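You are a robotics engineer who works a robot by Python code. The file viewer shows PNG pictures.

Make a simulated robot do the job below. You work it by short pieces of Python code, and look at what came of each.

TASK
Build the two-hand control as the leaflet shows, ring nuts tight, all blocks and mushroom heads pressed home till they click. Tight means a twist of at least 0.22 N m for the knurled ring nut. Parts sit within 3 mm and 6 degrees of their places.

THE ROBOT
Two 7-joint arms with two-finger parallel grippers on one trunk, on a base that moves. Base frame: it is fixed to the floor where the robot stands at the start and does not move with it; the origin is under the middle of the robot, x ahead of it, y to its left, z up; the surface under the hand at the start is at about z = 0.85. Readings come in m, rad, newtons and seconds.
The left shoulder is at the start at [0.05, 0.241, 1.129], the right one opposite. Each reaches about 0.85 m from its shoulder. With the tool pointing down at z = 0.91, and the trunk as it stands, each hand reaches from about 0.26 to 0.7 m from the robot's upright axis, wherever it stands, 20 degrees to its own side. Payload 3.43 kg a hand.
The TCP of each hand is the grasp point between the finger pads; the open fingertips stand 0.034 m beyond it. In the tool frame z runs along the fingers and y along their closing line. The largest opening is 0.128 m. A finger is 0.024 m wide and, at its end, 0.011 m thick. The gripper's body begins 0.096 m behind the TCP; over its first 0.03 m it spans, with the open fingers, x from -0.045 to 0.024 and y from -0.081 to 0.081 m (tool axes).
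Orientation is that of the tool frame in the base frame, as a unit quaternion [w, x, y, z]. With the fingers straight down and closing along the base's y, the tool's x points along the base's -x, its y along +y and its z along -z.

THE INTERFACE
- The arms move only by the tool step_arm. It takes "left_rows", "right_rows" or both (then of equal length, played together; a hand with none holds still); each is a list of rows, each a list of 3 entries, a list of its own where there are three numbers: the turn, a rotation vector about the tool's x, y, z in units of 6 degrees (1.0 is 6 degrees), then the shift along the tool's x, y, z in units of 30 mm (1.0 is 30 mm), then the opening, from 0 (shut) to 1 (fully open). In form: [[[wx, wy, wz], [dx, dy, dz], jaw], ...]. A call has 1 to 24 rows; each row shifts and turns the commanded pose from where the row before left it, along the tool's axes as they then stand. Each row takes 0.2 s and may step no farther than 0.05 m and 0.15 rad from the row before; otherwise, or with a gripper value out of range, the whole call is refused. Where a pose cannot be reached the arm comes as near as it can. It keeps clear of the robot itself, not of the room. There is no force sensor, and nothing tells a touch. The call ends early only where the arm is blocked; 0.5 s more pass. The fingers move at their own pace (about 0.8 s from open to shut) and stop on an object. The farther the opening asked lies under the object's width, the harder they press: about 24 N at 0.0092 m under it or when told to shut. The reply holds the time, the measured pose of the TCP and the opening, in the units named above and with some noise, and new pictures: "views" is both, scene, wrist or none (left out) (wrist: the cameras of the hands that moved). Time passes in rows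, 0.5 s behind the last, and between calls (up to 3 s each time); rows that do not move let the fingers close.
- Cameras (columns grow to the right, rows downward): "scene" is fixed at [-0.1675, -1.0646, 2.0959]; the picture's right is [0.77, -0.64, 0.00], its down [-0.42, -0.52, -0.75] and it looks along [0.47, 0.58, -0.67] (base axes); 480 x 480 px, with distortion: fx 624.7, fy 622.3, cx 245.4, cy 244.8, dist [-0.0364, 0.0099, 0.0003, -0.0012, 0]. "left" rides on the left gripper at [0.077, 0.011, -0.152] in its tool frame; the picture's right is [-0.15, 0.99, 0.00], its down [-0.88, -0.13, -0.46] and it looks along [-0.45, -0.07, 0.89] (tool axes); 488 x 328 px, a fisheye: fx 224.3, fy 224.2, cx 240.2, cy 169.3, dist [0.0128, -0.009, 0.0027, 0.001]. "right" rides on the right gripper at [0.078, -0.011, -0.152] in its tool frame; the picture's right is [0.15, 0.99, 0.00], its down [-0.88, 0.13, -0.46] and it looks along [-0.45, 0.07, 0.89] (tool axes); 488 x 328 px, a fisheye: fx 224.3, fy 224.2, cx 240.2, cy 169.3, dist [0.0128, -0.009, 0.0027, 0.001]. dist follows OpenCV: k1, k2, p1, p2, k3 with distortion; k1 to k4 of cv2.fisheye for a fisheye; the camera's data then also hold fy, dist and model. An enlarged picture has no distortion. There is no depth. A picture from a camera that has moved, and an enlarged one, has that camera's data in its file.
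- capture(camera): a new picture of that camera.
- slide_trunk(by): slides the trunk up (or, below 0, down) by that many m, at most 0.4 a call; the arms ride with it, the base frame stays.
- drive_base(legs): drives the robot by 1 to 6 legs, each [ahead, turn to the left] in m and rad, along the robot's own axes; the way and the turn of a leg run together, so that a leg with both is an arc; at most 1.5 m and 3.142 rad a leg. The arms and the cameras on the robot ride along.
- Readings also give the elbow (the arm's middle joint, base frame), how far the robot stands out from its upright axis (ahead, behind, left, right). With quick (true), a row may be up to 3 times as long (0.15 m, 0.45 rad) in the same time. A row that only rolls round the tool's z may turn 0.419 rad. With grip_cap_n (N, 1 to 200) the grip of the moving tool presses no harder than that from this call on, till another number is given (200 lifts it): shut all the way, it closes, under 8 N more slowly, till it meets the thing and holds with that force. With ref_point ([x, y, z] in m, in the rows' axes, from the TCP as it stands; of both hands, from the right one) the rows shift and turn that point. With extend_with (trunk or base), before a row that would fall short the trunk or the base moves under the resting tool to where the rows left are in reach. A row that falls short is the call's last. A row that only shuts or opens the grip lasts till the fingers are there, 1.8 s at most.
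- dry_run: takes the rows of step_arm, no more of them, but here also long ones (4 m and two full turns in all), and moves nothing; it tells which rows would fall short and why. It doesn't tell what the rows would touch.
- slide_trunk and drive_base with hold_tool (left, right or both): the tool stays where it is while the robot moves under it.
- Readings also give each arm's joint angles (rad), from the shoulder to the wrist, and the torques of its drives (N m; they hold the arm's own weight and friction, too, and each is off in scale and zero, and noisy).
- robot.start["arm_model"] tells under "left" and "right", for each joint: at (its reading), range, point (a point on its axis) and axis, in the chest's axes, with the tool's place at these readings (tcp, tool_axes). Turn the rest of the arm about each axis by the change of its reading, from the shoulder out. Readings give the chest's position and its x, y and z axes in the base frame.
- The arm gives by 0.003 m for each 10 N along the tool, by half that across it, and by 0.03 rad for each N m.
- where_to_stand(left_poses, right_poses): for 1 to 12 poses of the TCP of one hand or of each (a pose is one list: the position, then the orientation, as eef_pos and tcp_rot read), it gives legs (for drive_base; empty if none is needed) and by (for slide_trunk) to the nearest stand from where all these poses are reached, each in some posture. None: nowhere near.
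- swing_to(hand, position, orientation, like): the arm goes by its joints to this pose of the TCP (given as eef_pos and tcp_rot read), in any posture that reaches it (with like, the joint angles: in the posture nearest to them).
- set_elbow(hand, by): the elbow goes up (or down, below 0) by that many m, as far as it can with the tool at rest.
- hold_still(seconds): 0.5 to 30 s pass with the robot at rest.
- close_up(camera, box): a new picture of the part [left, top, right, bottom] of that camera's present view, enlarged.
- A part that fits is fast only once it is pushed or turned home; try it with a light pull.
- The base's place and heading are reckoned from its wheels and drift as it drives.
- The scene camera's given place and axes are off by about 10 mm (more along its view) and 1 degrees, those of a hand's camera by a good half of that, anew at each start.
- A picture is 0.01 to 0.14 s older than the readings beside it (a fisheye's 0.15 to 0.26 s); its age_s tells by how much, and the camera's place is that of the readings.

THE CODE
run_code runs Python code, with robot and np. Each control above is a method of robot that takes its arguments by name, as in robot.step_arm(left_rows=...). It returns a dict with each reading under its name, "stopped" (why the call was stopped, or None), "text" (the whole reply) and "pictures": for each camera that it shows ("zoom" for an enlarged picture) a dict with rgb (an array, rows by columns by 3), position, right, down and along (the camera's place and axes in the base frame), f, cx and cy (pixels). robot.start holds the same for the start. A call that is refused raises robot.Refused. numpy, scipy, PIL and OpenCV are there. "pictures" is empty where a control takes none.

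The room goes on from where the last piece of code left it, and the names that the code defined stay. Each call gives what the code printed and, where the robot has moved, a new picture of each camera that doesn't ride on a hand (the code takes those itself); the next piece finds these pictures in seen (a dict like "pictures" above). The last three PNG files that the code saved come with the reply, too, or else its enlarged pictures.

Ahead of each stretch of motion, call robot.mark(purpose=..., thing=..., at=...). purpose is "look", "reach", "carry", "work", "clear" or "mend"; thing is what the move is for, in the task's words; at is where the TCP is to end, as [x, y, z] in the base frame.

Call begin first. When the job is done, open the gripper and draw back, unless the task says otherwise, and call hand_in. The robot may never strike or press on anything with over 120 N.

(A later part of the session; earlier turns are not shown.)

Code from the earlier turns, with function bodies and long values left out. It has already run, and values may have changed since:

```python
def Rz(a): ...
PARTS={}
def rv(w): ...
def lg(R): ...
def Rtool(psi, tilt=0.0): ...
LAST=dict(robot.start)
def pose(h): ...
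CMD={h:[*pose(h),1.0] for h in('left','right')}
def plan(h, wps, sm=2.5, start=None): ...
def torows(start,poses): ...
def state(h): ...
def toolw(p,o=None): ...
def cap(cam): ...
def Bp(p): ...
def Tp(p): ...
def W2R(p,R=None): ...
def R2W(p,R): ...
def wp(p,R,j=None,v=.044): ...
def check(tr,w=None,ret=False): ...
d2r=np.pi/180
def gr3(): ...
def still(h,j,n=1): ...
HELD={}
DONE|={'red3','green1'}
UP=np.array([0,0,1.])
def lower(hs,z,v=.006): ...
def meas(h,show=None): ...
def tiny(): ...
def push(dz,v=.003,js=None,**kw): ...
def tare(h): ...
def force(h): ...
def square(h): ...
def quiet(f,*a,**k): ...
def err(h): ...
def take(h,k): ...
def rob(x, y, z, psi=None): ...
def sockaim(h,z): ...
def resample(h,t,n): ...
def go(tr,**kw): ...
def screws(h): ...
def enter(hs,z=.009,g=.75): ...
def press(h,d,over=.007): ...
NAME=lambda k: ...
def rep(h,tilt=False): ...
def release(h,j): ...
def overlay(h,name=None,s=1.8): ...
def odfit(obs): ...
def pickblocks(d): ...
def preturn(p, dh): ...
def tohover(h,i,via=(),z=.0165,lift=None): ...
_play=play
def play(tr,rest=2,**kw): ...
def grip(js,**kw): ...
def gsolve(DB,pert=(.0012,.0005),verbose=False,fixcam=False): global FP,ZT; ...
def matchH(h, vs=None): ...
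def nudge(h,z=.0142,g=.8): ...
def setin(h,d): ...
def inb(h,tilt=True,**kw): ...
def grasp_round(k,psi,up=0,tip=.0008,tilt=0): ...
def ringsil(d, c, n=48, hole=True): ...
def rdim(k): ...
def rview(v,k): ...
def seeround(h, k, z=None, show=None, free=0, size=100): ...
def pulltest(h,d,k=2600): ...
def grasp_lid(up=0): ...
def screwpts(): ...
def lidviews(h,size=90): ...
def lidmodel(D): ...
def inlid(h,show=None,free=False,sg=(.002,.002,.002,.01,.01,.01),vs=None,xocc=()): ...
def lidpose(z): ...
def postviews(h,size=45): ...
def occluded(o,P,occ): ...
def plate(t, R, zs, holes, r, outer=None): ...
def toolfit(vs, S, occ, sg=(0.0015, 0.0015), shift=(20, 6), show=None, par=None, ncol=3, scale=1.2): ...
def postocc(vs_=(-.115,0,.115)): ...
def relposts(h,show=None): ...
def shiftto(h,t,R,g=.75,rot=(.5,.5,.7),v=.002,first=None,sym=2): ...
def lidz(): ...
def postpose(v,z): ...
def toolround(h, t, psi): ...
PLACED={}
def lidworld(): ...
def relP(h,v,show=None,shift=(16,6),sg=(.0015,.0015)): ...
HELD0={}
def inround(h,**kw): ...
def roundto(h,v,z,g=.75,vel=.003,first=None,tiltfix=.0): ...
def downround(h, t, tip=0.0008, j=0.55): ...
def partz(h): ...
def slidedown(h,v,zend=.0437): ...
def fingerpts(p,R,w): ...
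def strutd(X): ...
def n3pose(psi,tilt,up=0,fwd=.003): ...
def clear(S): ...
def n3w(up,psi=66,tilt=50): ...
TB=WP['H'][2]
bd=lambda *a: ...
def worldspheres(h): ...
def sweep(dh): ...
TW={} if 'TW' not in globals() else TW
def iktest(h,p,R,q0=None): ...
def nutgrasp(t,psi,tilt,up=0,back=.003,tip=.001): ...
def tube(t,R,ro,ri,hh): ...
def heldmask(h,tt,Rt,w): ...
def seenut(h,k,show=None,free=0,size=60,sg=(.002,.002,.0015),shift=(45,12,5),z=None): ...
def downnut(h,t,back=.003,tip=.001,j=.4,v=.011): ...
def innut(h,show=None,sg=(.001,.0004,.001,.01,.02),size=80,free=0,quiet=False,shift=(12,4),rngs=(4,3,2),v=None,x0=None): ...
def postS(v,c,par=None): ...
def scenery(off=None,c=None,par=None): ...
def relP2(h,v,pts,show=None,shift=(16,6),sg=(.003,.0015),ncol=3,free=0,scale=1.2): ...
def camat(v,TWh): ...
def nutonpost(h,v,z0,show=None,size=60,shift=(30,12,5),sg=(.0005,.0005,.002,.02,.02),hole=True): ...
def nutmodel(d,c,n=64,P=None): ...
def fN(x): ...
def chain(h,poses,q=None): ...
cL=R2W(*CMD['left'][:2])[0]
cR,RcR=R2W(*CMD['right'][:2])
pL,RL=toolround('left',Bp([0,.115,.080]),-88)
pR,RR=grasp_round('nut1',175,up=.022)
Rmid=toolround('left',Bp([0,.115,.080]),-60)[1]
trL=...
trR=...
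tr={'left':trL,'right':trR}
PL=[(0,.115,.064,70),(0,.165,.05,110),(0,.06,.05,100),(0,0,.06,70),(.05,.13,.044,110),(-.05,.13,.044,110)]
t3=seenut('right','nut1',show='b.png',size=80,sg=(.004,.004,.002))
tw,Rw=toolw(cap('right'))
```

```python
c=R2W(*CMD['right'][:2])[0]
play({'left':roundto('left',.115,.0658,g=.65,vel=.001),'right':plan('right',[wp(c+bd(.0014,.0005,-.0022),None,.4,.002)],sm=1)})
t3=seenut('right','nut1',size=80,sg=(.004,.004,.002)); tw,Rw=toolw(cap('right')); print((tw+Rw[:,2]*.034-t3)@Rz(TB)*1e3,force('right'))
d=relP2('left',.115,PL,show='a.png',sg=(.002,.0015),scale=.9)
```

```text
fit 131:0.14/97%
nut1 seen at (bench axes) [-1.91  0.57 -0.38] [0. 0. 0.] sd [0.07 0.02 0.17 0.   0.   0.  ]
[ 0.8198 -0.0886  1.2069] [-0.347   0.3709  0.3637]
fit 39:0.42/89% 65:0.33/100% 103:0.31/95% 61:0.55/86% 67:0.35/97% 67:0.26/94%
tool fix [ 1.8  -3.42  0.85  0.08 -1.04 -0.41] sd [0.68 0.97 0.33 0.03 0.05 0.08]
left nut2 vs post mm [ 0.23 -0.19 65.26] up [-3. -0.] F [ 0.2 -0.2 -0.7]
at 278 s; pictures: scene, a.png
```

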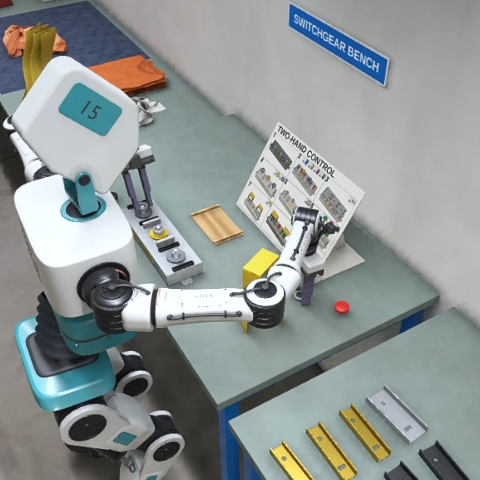

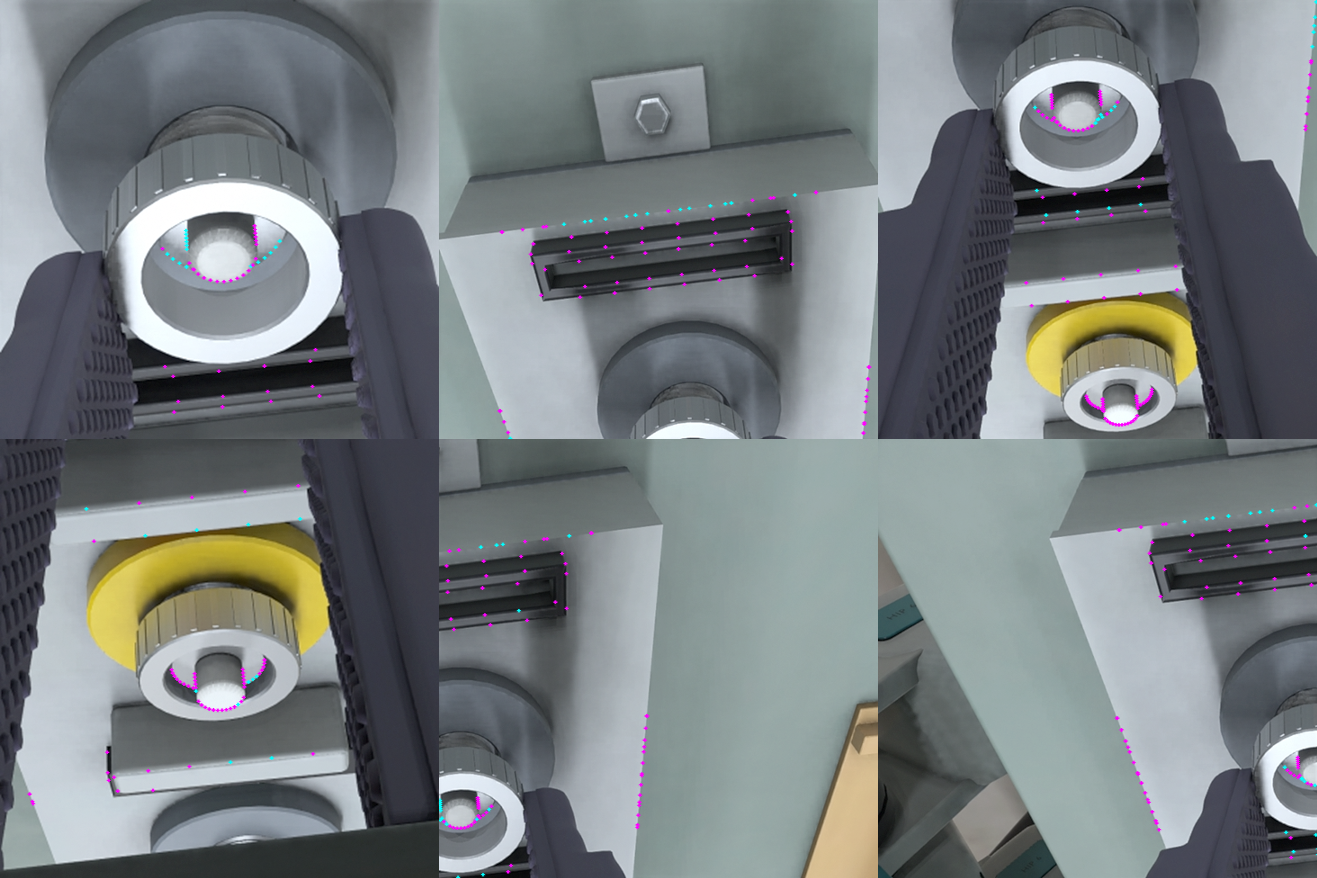

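```python
robot.mark(purpose='carry',thing='ring nut',at=(CMD['left'][0]-UP*.009).tolist())
c=R2W(*CMD['left'][:2])[0]
trL=plan('left',[wp(c-UP*.0035,None,None,.0015)],sm=1)
play({'left':trL,'right':still('right',0,4)},grip_cap_n=200)
F=force('left'); print(F,partz('left'))
if F[2]<2.0:
    push({'left':-.0052},v=.002); print(force('left'),partz('left'))
innut('left',sg=(.001,.0004,.001,.01,.05)); relP2('left',.115,PL,show='a.png',sg=(.002,.0015),scale=.9); state('left')
t3=seenut('right','nut1',size=80,sg=(.004,.004,.002)); tw,Rw=toolw(cap('right')); HELD['right']=['nut1',Rw.T@(t3-tw),np.diag([-1.,1,-1])]; DONE.add('nut1'); HELD0['right']=list(HELD['right']); innut('right',show='b.png',sg=(.001,.0004,.001,.004,.01)); state('right')
```

```text
[ 0.2524 -0.1492 -0.0145] [ -0.4712 115.976   61.2178]
[-2.5128  0.5772 -0.0444] [ -0.4731 116.1474  55.9321]
fit 133:0.18/96%
left nut2 in hand mm [10.88 -0.07 38.17] change [-0.1  -0.02  0.18 -1.97 -1.76  0.    0.    0.  ] sd [0.09 0.03 0.24 3.92 3.29 0.   0.   0.  ] up [-0.338   0.0007 -0.9411] w 0.0319
fit 53:0.46/83% 63:0.38/100% 113:0.27/94% 52:0.26/94% 62:0.33/98% 64:0.20/98%
tool fix [-0.05 -1.41 -0.94  0.67 -1.48  1.  ] sd [0.63 1.02 0.35 0.02 0.06 0.08]
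left nut2 vs post mm [ 0.44 -0.36 56.8 ] up [-1.  1.] F [-2.5  0.6 -0. ]
left p [0.5521 0.2966 0.9463] err mm [-0.16  0.02 -0.98] rot mrad [2.3 2.4 4.5] w 0.0319 q [ 1.54  1.68 -1.39  2.29  1.94 -1.46 -0.87] tau [ 4.77 -0.26  5.79 -0.84 -0.01  0.81 -0.07]
fit 120:0.13/95%
nut1 seen at (bench axes) [-1.69  0.72  0.6 ] [0. 0. 0.] sd [0.07 0.02 0.18 0.   0.   0.  ]
fit 120:0.16/95%
right nut1 in hand mm [-0.4  -0.19 34.6 ] change [-0.07 -0.01  0.29  0.75  4.67  0.    0.    0.  ] sd [0.09 0.03 0.2  3.32 4.3  0.   0.   0.  ] up [-0.0047  0.0008 -1.    ] w 0.0322
right p [ 0.7064 -0.2402  0.8858] err mm [-3.47  0.2   1.42] rot mrad [-2.5  3.4  2. ] w 0.0322 q [ 1.55  0.51 -1.56  1.28  1.55 -1.57 -2.32] tau [16.67  0.64  6.46  0.75 -0.01  0.    0.01]
at 281 s; pictures: scene, a.png, b.png
```

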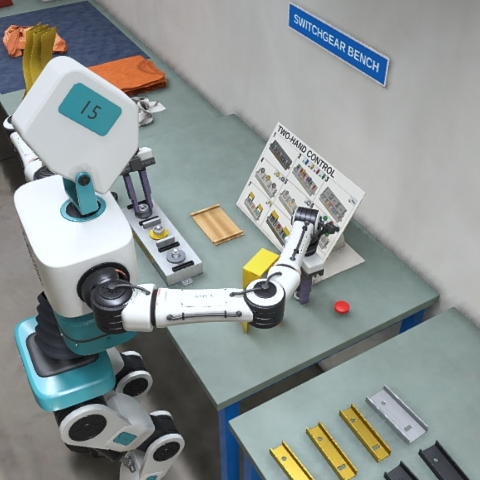

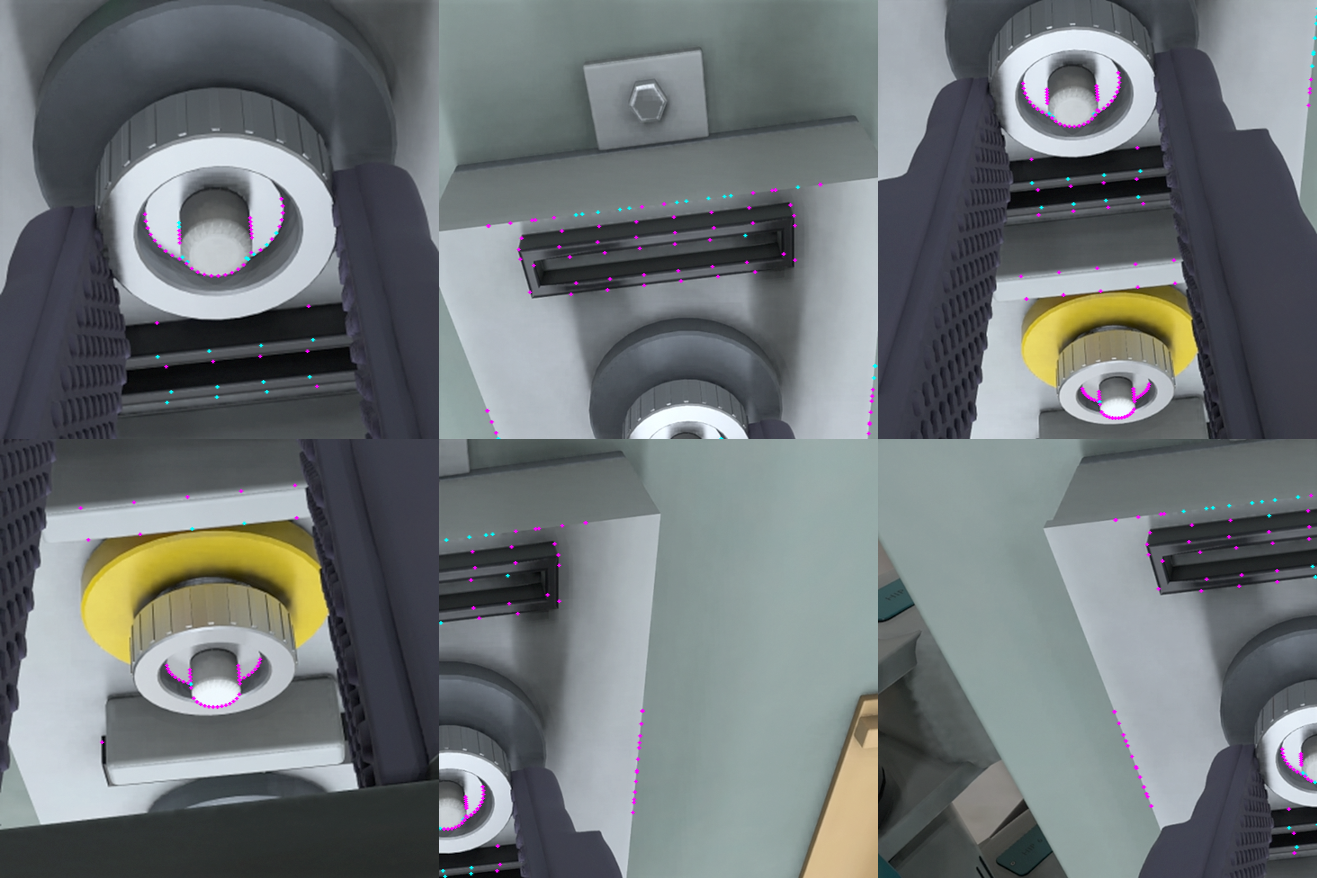

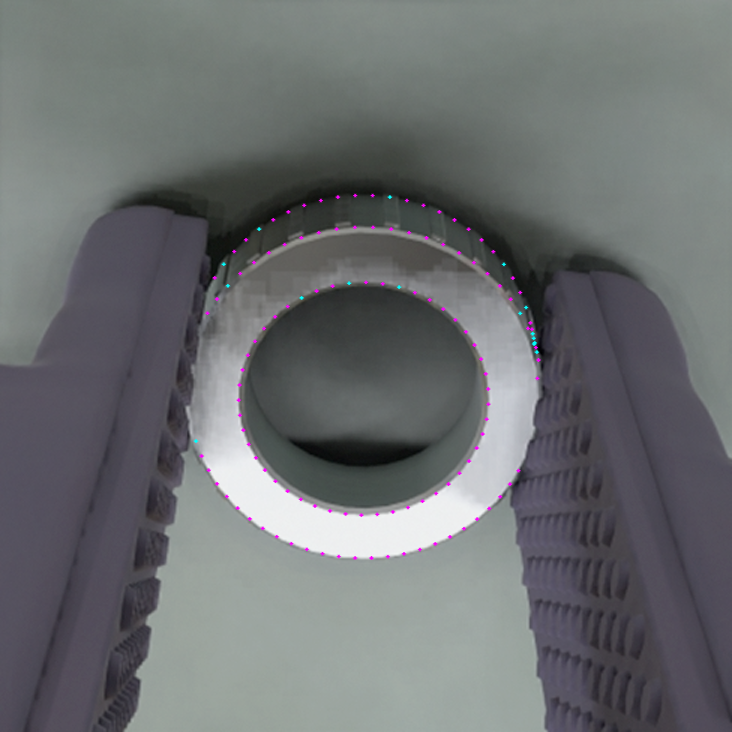

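```python
_torows=torows
def torows(start,poses):
    rows=_torows(start,poses)
    for r in rows:
        for k in(0,1): r[k]=[0.0 if abs(a)<1e-7 else a for a in r[k]]
    return rows
def roll(st,dpsi,j=None,step=.40,ease=True):
    # pure rolls; dpsi>0 turns the hand anticlockwise seen from above
    p,R,j0=st; j=j0 if j is None else j; n=int(np.ceil(abs(dpsi)/step+(1 if ease else 0))); w=np.ones(n)
    if ease and n>2: w[0]=w[-1]=.5
    a=np.cumsum(w)/w.sum()*dpsi; return [[p.copy(),R@rv([0,0,-x]),j] for x in a]
def psiof(h):
    R=R2W(*CMD[h][:2])[1]; return np.degrees(np.arctan2(-R[1,0],-R[0,0])-TB)
cL,RcL=R2W(*CMD['left'][:2]); cR,RcR=R2W(*CMD['right'][:2]); eL=TW['left'][0]-cL; print(eL@Rz(TB))
pL=Bp([0,.115,.0575+.034])-eL*[.5,.5,.5]; RL=Rtool(TB-88*d2r)
t0=still('left',.36,2); t1=plan('left',[wp(pL,RL,.36)],sm=1,start=t0[-1]); trL=t0+t1+roll(t1[-1],190*d2r)
HELD['right'][2]=np.diag([-1.,1,-1]); pR,RR=toolround('right',Bp([0,-.115,.080]),194)
trR=plan('right',[wp(cR+UP*.03,None,None,.025),wp(cR+bd(-.012,.012,.135),None),wp(pR+bd(.09,-.10,.065),RR),wp(pR+bd(.008,-.008,.02),RR,None,.035),wp(pR,RR,None,.012)])
tr={'left':trL,'right':trR}; print(len(trL),len(trR)); check(tr)
```

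```text
[ 0.0007 -0.0014  0.    ]
16 17
rows 17 near: {'left housing': '0.012@5', 'right leaf': '0.044@0', 'right housing': '0.036@16', 'right guard1': '0.049@6', 'arms ': '0.045@14'}
left ik err 0.0000 q end [ 1.6   1.43 -1.4   2.38  1.72 -1.71  2.78] q7 range -0.88 2.78
right ik err 0.0000 q end [ 1.73 -0.02 -1.48  1.76  1.75 -1.63 -1.63] q7 range -2.32 -1.63
every row is in reach
at 281 s; pictures: scene
```

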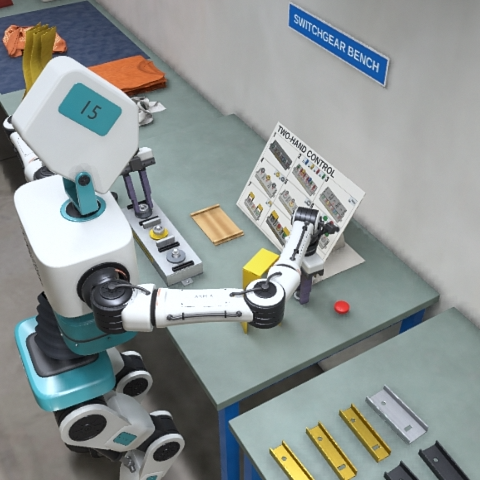

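```python
robot.mark(purpose='carry',thing='ring nut',at=W2R(pR)[0].tolist())
grip({'left':.36}); HELD['left']=None; PLACED[(.115,'nut')]=.0558
play({'left':trL[2:],'right':trR}); state('left'); state('right'); tare('left'); tare('right')
def around(v,h):
    # view centres around a post, for any heading of the hand
    return [(0,v,.064,70),(0,v+.05,.05,100),(0,v-.05,.05,100),(.05,v,.044,110),(-.05,v,.044,110)]
def tipoff(h,v):
    tt,Rt=TW[h]; d=Tp(tt+Rt[:,2]*.034)-[0,v,0]; print(h,'tips vs post mm',(d*1e3).round(2),'tilt mrad',(-Rt[:,2]@Rz(TB)*1e3).round(0)[:2],'psi %.0f'%psiof(h),'q7',LAST[h+'_joint angles'][6]); return d
relP2('left',.115,around(.115,'left'),show='a.png',sg=(.002,.0015),scale=.9); tipoff('left',.115); nutonpost('left',.115,.0558)
innut('right',sg=(.001,.0004,.001,.004,.01)); relP2('right',-.115,around(-.115,'right'),show='b.png',sg=(.002,.0015),scale=.9)
```

```text
left p [0.5518 0.2929 0.9423] err mm [-0.06 -0.65 -0.13] rot mrad [ 2.5 -1.1 -0.3] w 0.0459 q [ 1.59  1.43 -1.42  2.39  1.7  -1.69  2.79] tau [ 6.17  0.35  4.81 -0.51  0.01 -0.05 -0.09]
right p [0.5131 0.0672 0.9646] err mm [-3.09  1.6  -0.91] rot mrad [-4.8  2.  -5. ] w 0.0322 q [ 1.72 -0.03 -1.49  1.76  1.73 -1.62 -1.63] tau [12.39  1.18  6.89 -0.26  0.01 -0.01 -0.07]
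fit 81:0.25/98% 96:0.14/98% 41:0.53/58% 82:0.22/92% 98:0.17/91%
tool fix [ 3.03 -3.62  0.6   1.91  0.07  0.29] sd [0.9  1.07 0.83 0.02 0.04 0.08]
left tips vs post mm [ 1.57  0.47 57.65] tilt mrad [-4. -6.] psi 102 q7 2.786
fit 138:0.17/94%
nut on post 0.115 offset [-0.05 -0.06] z 56.19 tilt [ 2. -1.] sd [0.04 0.08 0.15 3.37 4.16]
fit 110:0.18/96%
right nut1 in hand mm [-0.4  -0.19 34.74] change [-0.03  0.01  0.14  0.69  5.78  0.    0.    0.  ] sd [0.1  0.03 0.22 3.39 4.72 0.   0.   0.  ] up [-0.0058  0.0007 -1.    ] w 0.0322
fit 40:0.28/95% 107:0.28/95% 51:0.34/94% 65:0.21/90% 67:0.26/91%
tool fix [ 2.03 -0.43 -0.75  3.13 -0.61  0.2 ] sd [1.16 1.31 0.76 0.04 0.03 0.09]
right nut1 vs post mm [-0.15  0.82 79.15] up [-4.  1.] F [0. 0. 0.]
at 286 s; pictures: scene, a.png, b.png
```

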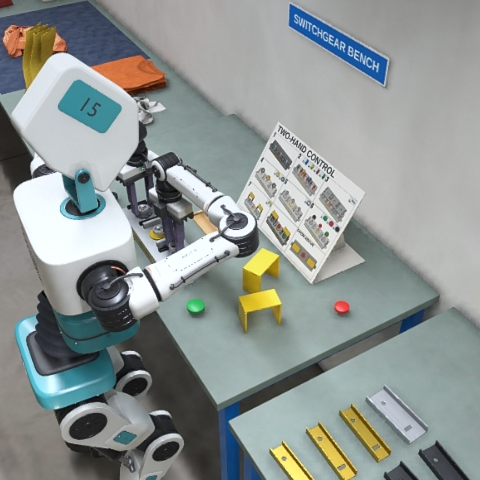

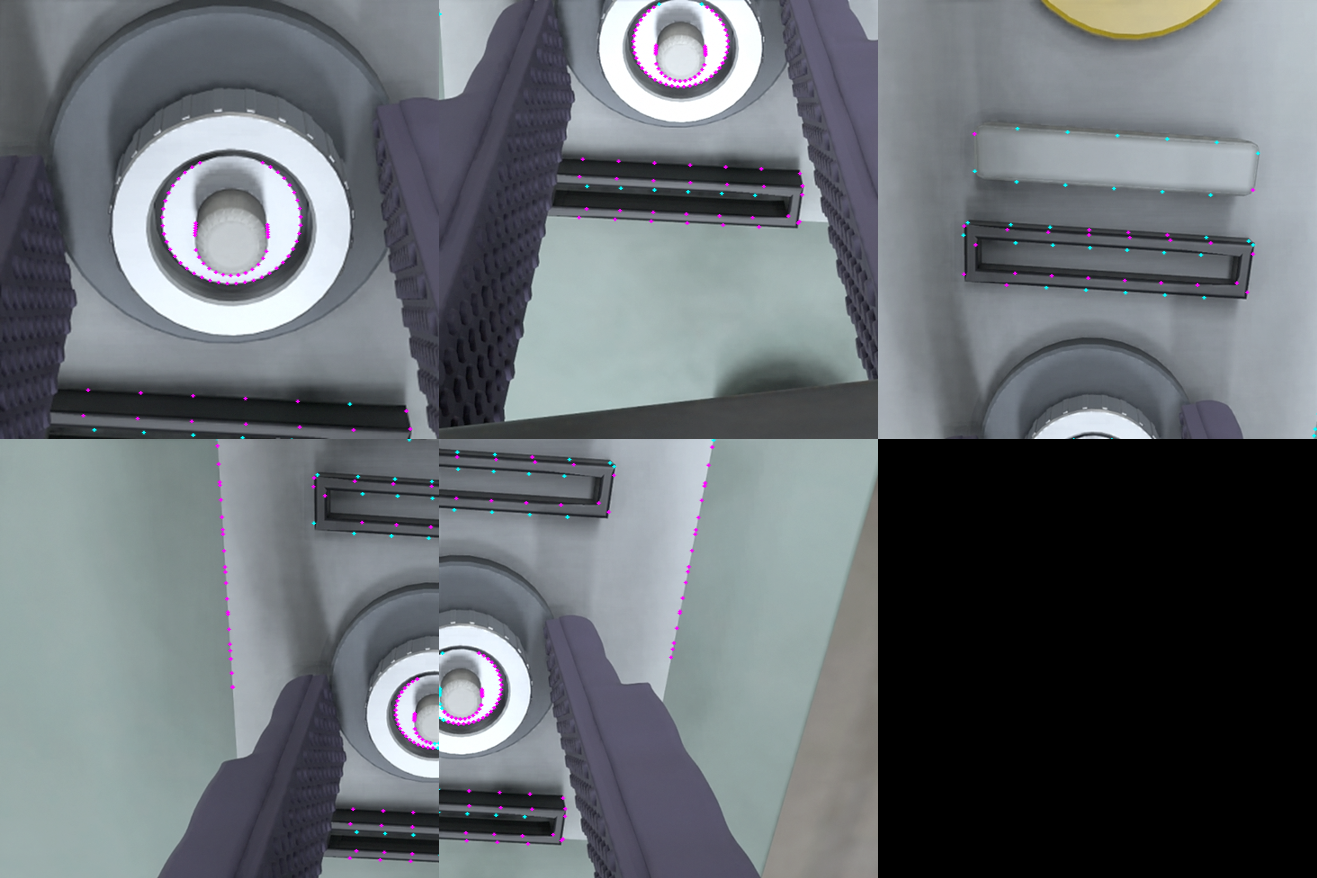

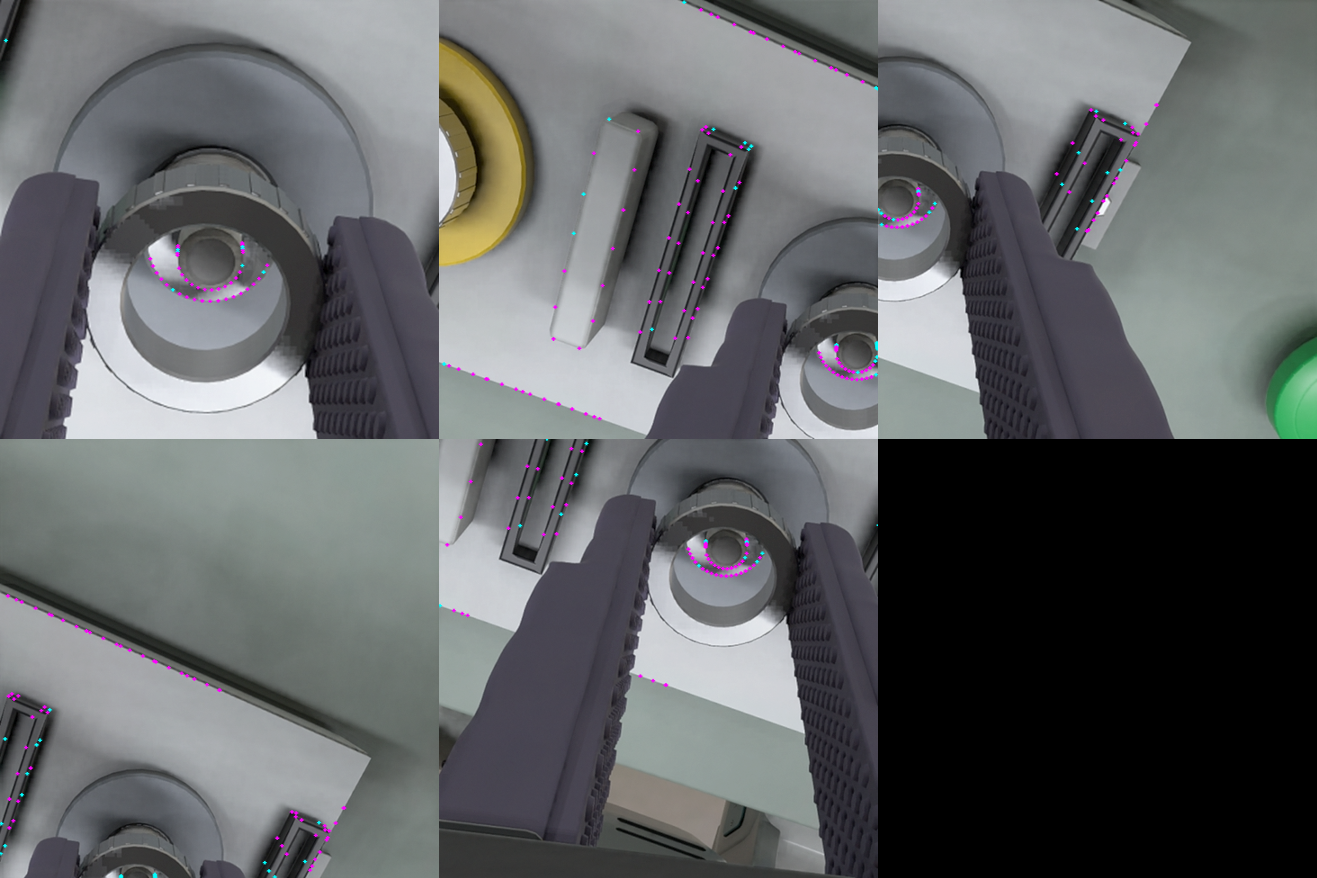

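```python
c=R2W(*CMD['left'][:2])[0]
play({'left':plan('left',[wp(c+bd(-.0011,-.0003,-.0003),None,None,.001)],sm=1),'right':roundto('right',-.115,.0665)})
relP2('left',.115,around(.115,'left'),sg=(.002,.0015)); tipoff('left',.115)
d=relP2('right',-.115,around(-.115,'right'),show='b.png',sg=(.002,.0015),scale=.9)
```

```text
fit 82:0.22/96% 97:0.22/100% 43:0.64/67% 87:0.19/94% 95:0.18/91%
tool fix [ 3.65 -3.75  0.48  0.84  0.99  0.53] sd [0.9  1.07 0.84 0.02 0.04 0.08]
left tips vs post mm [-1.24  0.45 56.99] tilt mrad [-4. -7.] psi 102 q7 2.787
fit 43:0.23/97% 92:0.18/83% 53:0.33/90% 54:0.23/96% 69:0.25/94%
tool fix [ 0.8  -0.67 -0.33  2.9  -0.28  0.37] sd [1.14 1.3  0.78 0.04 0.02 0.09]
right nut1 vs post mm [ 0.35  0.05 66.52] up [-4.  0.] F [-0.2  0.1  0.8]
at 288 s; pictures: scene, b.png
```

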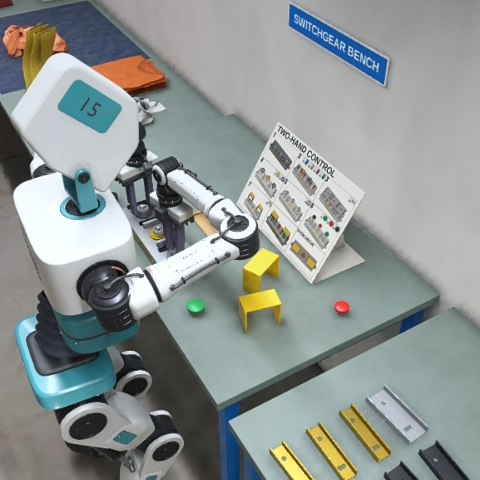

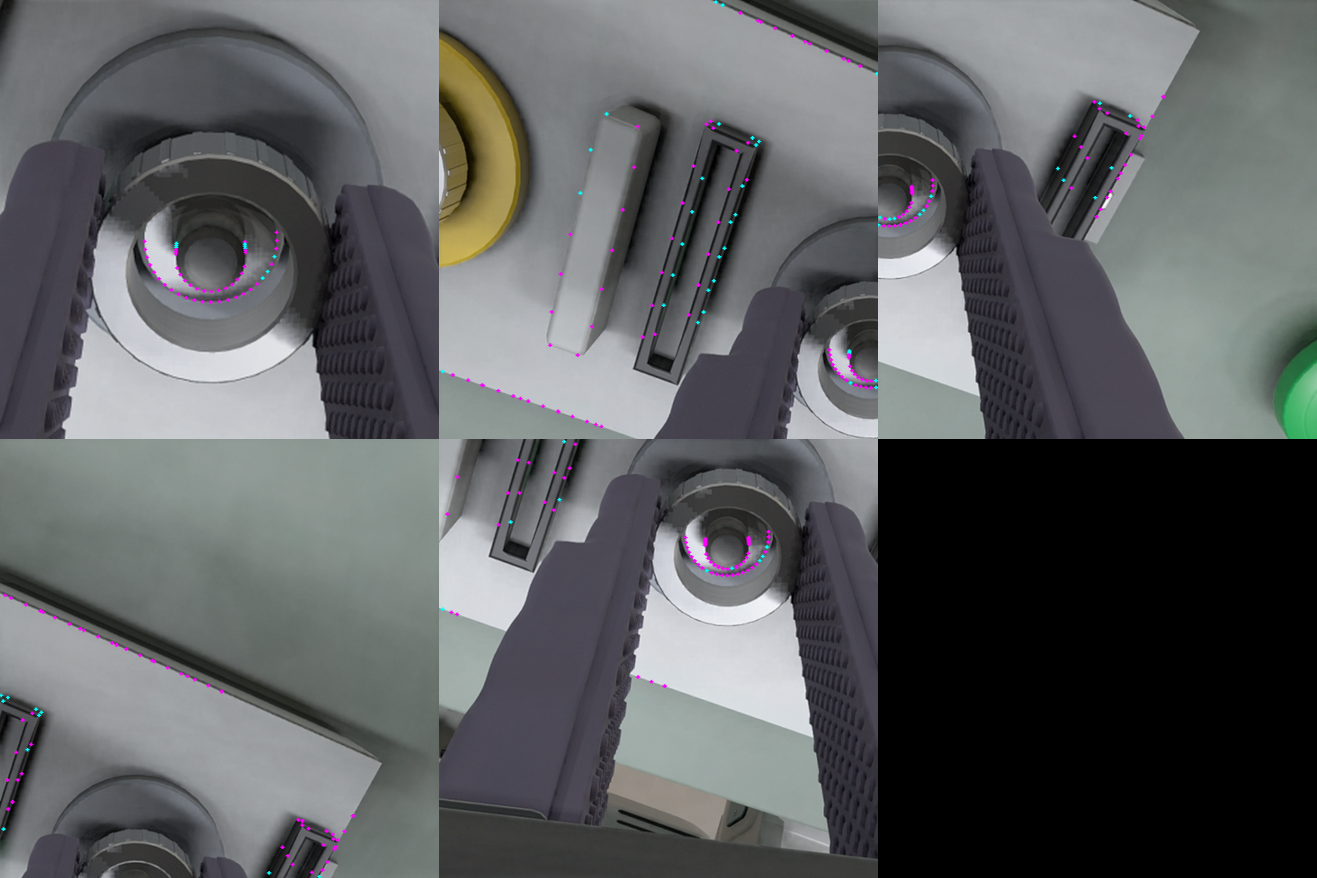

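```python
c=R2W(*CMD['right'][:2])[0]; tare('left')
play({'right':plan('right',[wp(c+bd(-.0001,0,-.005),None,None,.0017)],sm=1),'left':still('left',0,4)},grip_cap_n=200)
F=force('right'); print(F,partz('right'),force('left'))
if F[2]<2.0:
    c=R2W(*CMD['left'][:2])[0]
    play({'right':plan('right',[(CMD['right'][0]-UP*.0068,None,None,.002)],sm=1),'left':plan('left',[wp(c+bd(.0003,0,-.0012),None,None,.0005)],sm=1)}); print(force('right'),partz('right'),force('left'))
innut('right',sg=(.001,.0004,.001,.01,.02)); relP2('right',-.115,around(-.115,'right'),show='b.png',sg=(.002,.0015),scale=.9); tipoff('right',-.115); state('right')
relP2('left',.115,around(.115,'left'),sg=(.002,.0015)); tipoff('left',.115); nutonpost('left',.115,.0558,show='a.png'); state('left')
```

```text
[-0.064  -0.4882  1.7178] [  -2.1504 -115.0239   61.9447] [ 3.5621  1.0944 -0.4558]
[ 0.6205 -0.4639  3.7578] [  -3.3638 -114.4788   55.3775] [1.2194 2.4997 4.7892]
fit 125:0.14/94%
right nut1 in hand mm [-0.07 -0.21 34.6 ] change [ 0.34 -0.01 -0.14  1.13 -1.99  0.    0.    0.  ] sd [0.09 0.03 0.2  5.12 4.59 0.   0.   0.  ] up [-0.0038  0.0018 -1.    ] w 0.0323
fit 67:0.29/100% 93:0.19/90% 58:0.23/93% 56:0.23/96% 87:0.23/96%
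tool fix [ 0.3  -0.7  -1.12  2.98 -1.12  0.24] sd [1.19 1.22 0.79 0.03 0.02 0.08]
right nut1 vs post mm [ 0.07 -0.01 55.76] up [-2.  1.] F [ 0.6 -0.5  3.8]
right tips vs post mm [ 0.19 -0.19 56.36] tilt mrad [1. 4.] psi -166 q7 -1.621
right p [0.5131 0.0668 0.9411] err mm [-3.07  1.79 -0.03] rot mrad [-3.8  2.5 -4. ] w 0.0323 q [ 1.68 -0.03 -1.53  1.77  1.68 -1.58 -1.62] tau [11.29  0.8   5.79 -0.34  0.19  0.14  0.01]
fit 77:0.21/100% 87:0.18/100% 42:0.77/69% 80:0.23/91% 92:0.19/92%
tool fix [ 2.49 -2.84  0.64  1.37  0.72  0.04] sd [0.95 1.15 1.02 0.02 0.04 0.09]
left tips vs post mm [-0.19  0.8  56.97] tilt mrad [-6. -8.] psi 102 q7 2.787
fit 125:0.16/95%
nut on post 0.115 offset [-0.02 -0.07] z 56.21 tilt [ 3. -5.] sd [0.04 0.09 0.16 3.47 4.34]
left p [0.5505 0.2928 0.9419] err mm [-0.49 -0.59  0.94] rot mrad [ 4.4 -4.5  0.7] w 0.0324 q [ 1.59  1.44 -1.42  2.4   1.7  -1.69  2.79] tau [ 4.62 -0.8   3.42  0.27  0.54  0.25 -0.01]
at 291 s; pictures: scene, b.png, a.png
```

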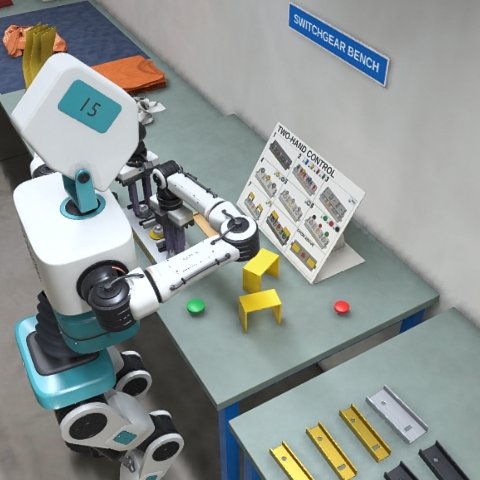

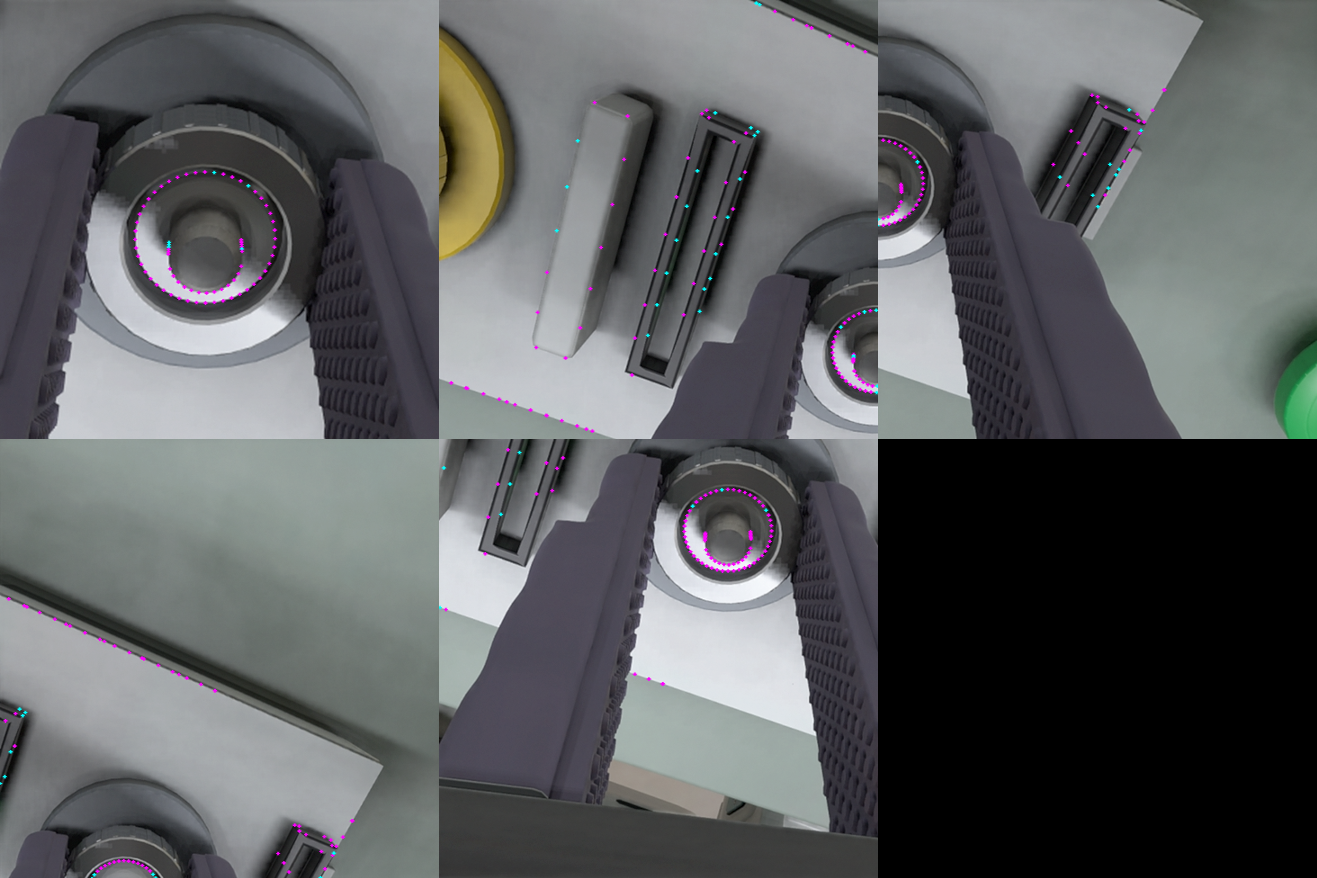

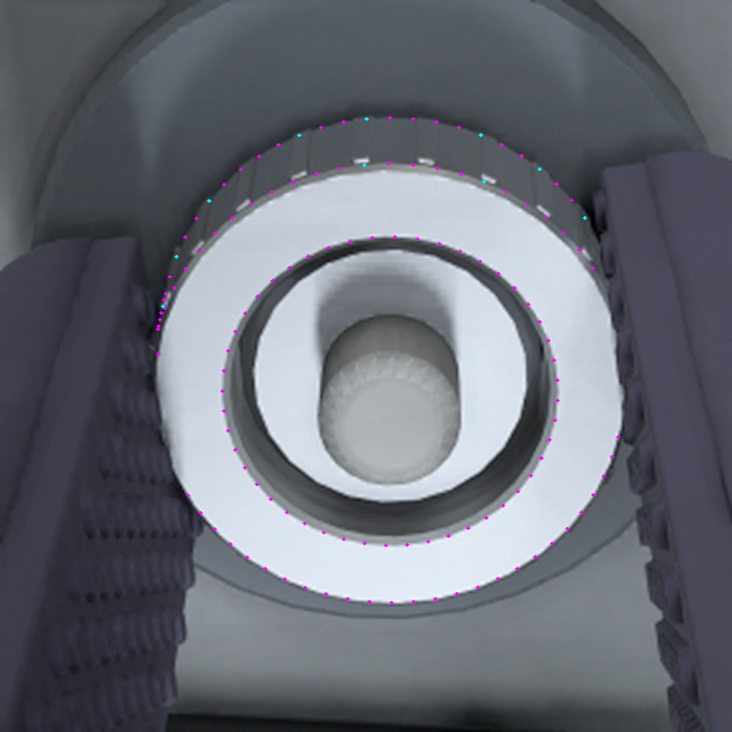

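```python
PLACED[(-.115,'nut')]=.0558; HELD['right']=None
POST={'left':.115,'right':-.115}; NZ={.115:.0562,-.115:.0558,0:.0558}; TURN={.115:0,-.115:0,0:0}
def yawlag(h):
    p,R=pose(h); return -lg(CMD[h][1].T@R)[2]   # >0: the hand lags behind a clockwise turn
def nutstate(h,show=None):
    v=POST[h]; quiet(relP2,h,v,around(v,h),sg=(.002,.0015)); d=tipoff(h,v); NZ[v]=nutonpost(h,v,NZ[v]-.0003,show=show,shift=(12,5),sg=(.0002,.0002,.001,.005,.005)); PLACED[(v,'nut')]=NZ[v]
    print(h,'turned %.0f'%TURN[v],'lag mrad %.1f'%(yawlag(h)*1e3),'tau7',LAST[h+'_joint torques'][6],'F',force(h).round(1),'w',LAST[h+'_grip_width'],'err',(err(h)@Rz(TB)*1e3).round(1)); return d
def turn(d,**kw):
    n=max(len(roll(CMD[h],a*d2r)) for h,a in d.items()); tr={}
    for h,a in d.items():
        tr[h]=roll(CMD[h],-a*d2r,step=abs(a*d2r)/(n-1)+1e-9 if n>2 else .4)
    return tr
for h in POST: print(h,yawlag(h)*1e3)
tr=turn({'left':170,'right':135}); check(tr)
robot.mark(purpose='work',thing='ring nut',at=CMD['left'][0].tolist())
play(tr); TURN[.115]+=170; TURN[-.115]+=135
nutstate('left','a.png'); nutstate('right','b.png')
```

```text
left 0.7371228937055533
right -4.014703516427556
rows 9 near: {'left housing': '0.011@0', 'right housing': '0.011@8', 'arms ': '0.045@0'}
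left ik err 0.0000 q end [ 1.56  1.43 -1.39  2.39  1.69 -1.69 -0.18] q7 range -0.18 2.6
right ik err 0.0000 q end [ 1.78 -0.02 -1.62  1.78  1.77 -1.48  0.71] q7 range -1.48 0.71
every row is in reach
left tips vs post mm [ 0.27 -0.66 55.55] tilt mrad [-2.  5.] psi -68 q7 -0.185
fit 107:0.23/94%
nut on post 0.115 offset [ 0.06 -0.02] z 55.1 tilt [ 2. -1.] sd [0.04 0.08 0.15 3.04 3.63]
left turned 170 lag mrad -3.8 tau7 -0.13 F [ 3.3 -1.8 -0.1] w 0.0318 err [1.1 0.  0.5]
right tips vs post mm [-0.04  0.29 55.56] tilt mrad [-2. -7.] psi 59 q7 0.709
fit 113:0.15/94%
nut on post -0.115 offset [0.02 0.05] z 55.24 tilt [ 1. -1.] sd [0.05 0.07 0.15 3.04 3.48]
right turned 135 lag mrad -2.3 tau7 0.01 F [-2.7  1.5  1. ] w 0.0314 err [-1.   0.7  1.7]
at 294 s; pictures: scene, a.png, b.png
```

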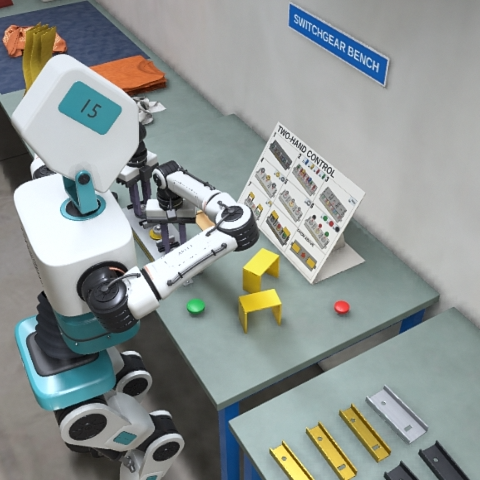

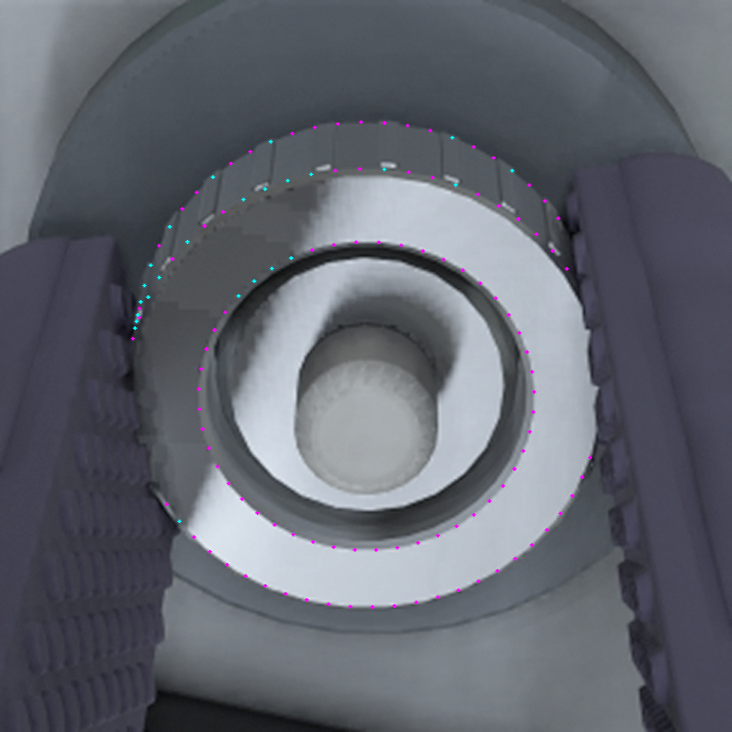

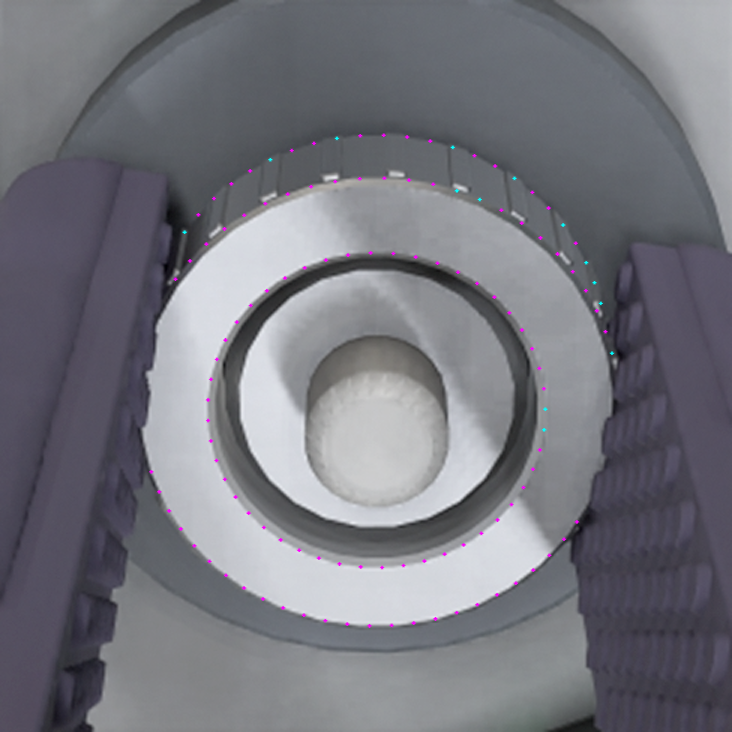

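```python
def feed(d):  # one row down for each hand
    return {h:[[CMD[h][0]-UP*a,CMD[h][1].copy(),CMD[h][2]]] for h,a in d.items()}
def stroke(d,dz):
    f=feed(dz); n=max(len(roll(CMD[h],a*d2r)) for h,a in d.items())
    return {h:f[h]+roll(f[h][-1],-a*d2r,step=abs(a*d2r)/(n-1)+1e-9 if n>2 else .4) for h,a in d.items()}
tr=stroke({'left':152,'right':122},{'left':.0009,'right':.0007}); check(tr)
play(tr); TURN[.115]+=152; TURN[-.115]+=122
nutstate('left','a.png'); nutstate('right','b.png')
```

```text
rows 9 near: {'left housing': '0.010@0', 'right housing': '0.010@0'}
left ik err 0.0000 q end [ 1.55  1.42 -1.37  2.38  1.7  -1.7  -2.83] q7 range -2.83 -0.18
right ik err 0.0000 q end [ 1.99 -0.04 -1.78  1.78  1.95 -1.28  2.78] q7 range 0.71 2.78
every row is in reach
left tips vs post mm [-0.41  0.37 55.01] tilt mrad [-6. -2.] psi 140 q7 -2.836
fit 118:0.17/93%
nut on post 0.115 offset [ 0.   -0.04] z 54.57 tilt [-1. -3.] sd [0.06 0.06 0.15 3.17 3.17]
left turned 322 lag mrad -3.8 tau7 -0.07 F [ 3.1 -2.2  0.5] w 0.0318 err [-0.  -0.9 -0.5]
right tips vs post mm [ 0.3  -0.   55.09] tilt mrad [-6.  0.] psi -63 q7 2.78
fit 111:0.16/97%
nut on post -0.115 offset [ 0.07 -0.  ] z 54.69 tilt [ 1. -1.] sd [0.05 0.06 0.15 3.01 3.44]
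right turned 257 lag mrad 0.9 tau7 -0.05 F [-2.   1.   1.9] w 0.0314 err [-3.2 -1.1 -0.9]
at 296 s; pictures: scene, a.png, b.png
```

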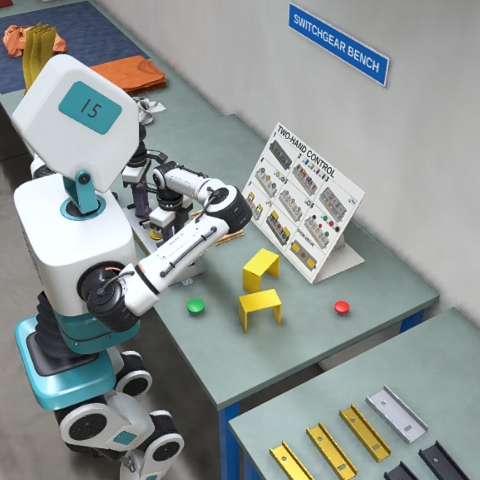

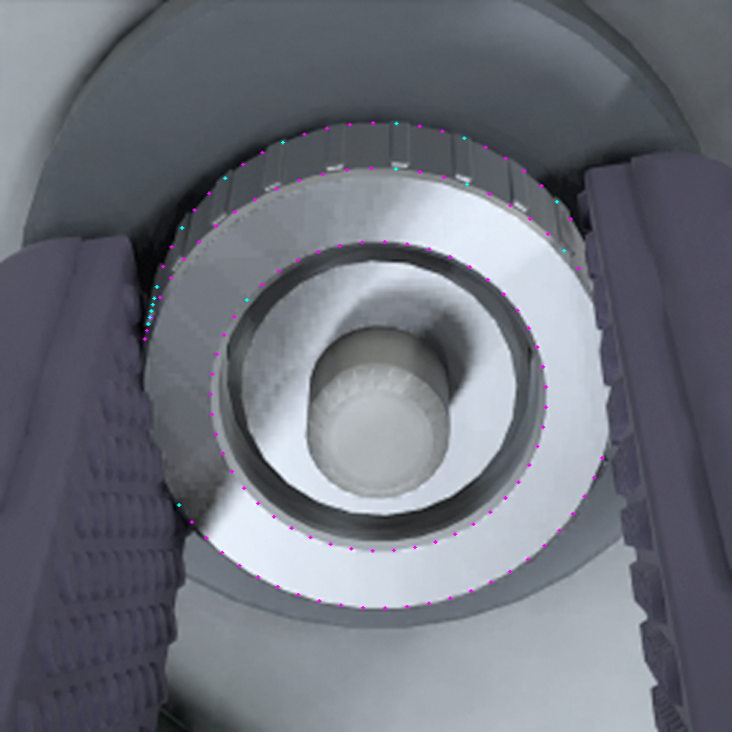

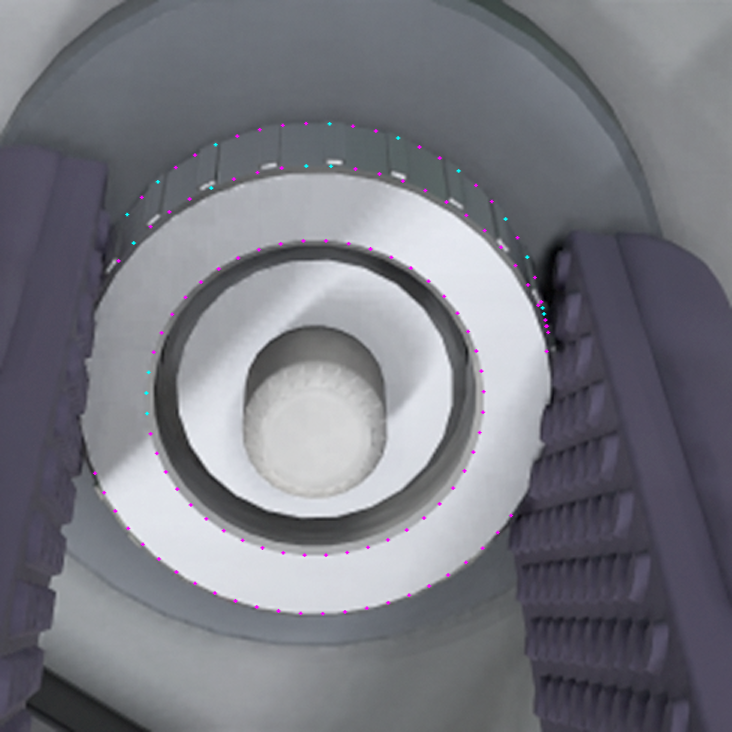

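```python
def rewind(d,j=.34,dz=None):
    n=max(len(roll(CMD[h],a*d2r)) for h,a in d.items()); tr={}
    for h,a in d.items():
        t=still(h,j); t+=roll(t[-1],a*d2r,step=abs(a*d2r)/(n-1)+1e-9 if n>2 else .4); tr[h]=t+[[t[-1][0],t[-1][1],0]]
    return tr
A={'left':322,'right':257}
tr=rewind(A); check(tr); r=_play(tr); print(r['text'][:300])
for h in POST: print(h,LAST[h+'_grip_width']); tare(h)
tr=turn(A); check(tr); play(tr,rest=0); TURN[.115]+=322; TURN[-.115]+=257
nutstate('left','a.png'); nutstate('right','b.png')
```

```text
rows 18 near: {'left housing': '0.010@1', 'right housing': '0.010@2', 'arms ': '0.045@15'}
left ik err 0.0000 q end [ 1.61  1.43 -1.44  2.39  1.7  -1.69  2.79] q7 range -2.83 2.79
right ik err 0.0000 q end [ 1.69 -0.02 -1.53  1.78  1.69 -1.58 -1.63] q7 range -1.63 2.78
every row is in reach
time: 301.2
left_eef_pos: [0.5499, 0.2926, 0.9394]
left_tcp_rot: [-0.002, 0.727, -0.687, 0.0]
left_grip_width: 0.0317
left_joint angles: [1.627, 1.436, -1.456, 2.395, 1.696, -1.682, 2.796]
left_joint torques: [6.07, -0.54, 4.73, -0.42, 0.04, -0.07, -0.05]
left_elbow: [0.4134, 0.5568, 1.1393]
right_e
left 0.0317
right 0.0325
rows 16 near: {'left housing': '0.010@0', 'right housing': '0.010@15', 'arms ': '0.045@0'}
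left ik err 0.0000 q end [ 1.58  1.43 -1.4   2.39  1.7  -1.69 -2.83] q7 range -2.83 2.6
right ik err 0.0000 q end [ 1.96 -0.04 -1.76  1.78  1.92 -1.31  2.8 ] q7 range -1.48 2.8
every row is in reach
left tips vs post mm [-0.52  0.45 52.87] tilt mrad [ 2. -5.] psi 140 q7 -2.827
fit 114:0.18/97%
nut on post 0.115 offset [-0.08  0.14] z 52.75 tilt [-1. -2.] sd [0.06 0.06 0.15 3.08 3.17]
left turned 644 lag mrad 0.3 tau7 -0.05 F [ 0.6  1.2 -5.5] w 0.0317 err [ 0.6 -1.7 -2.6]
right tips vs post mm [ 0.55 -0.48 53.15] tilt mrad [-3. -1.] psi -63 q7 2.789
fit 111:0.20/93%
nut on post -0.115 offset [0.1 0. ] z 53.65 tilt [ 2. -0.] sd [0.06 0.07 0.15 3.21 3.47]
right turned 514 lag mrad -2.4 tau7 -0.03 F [-2.9  3.6 -5.8] w 0.0316 err [-2.2 -0.9 -1.8]
at 305 s; pictures: scene, a.png, b.png
```

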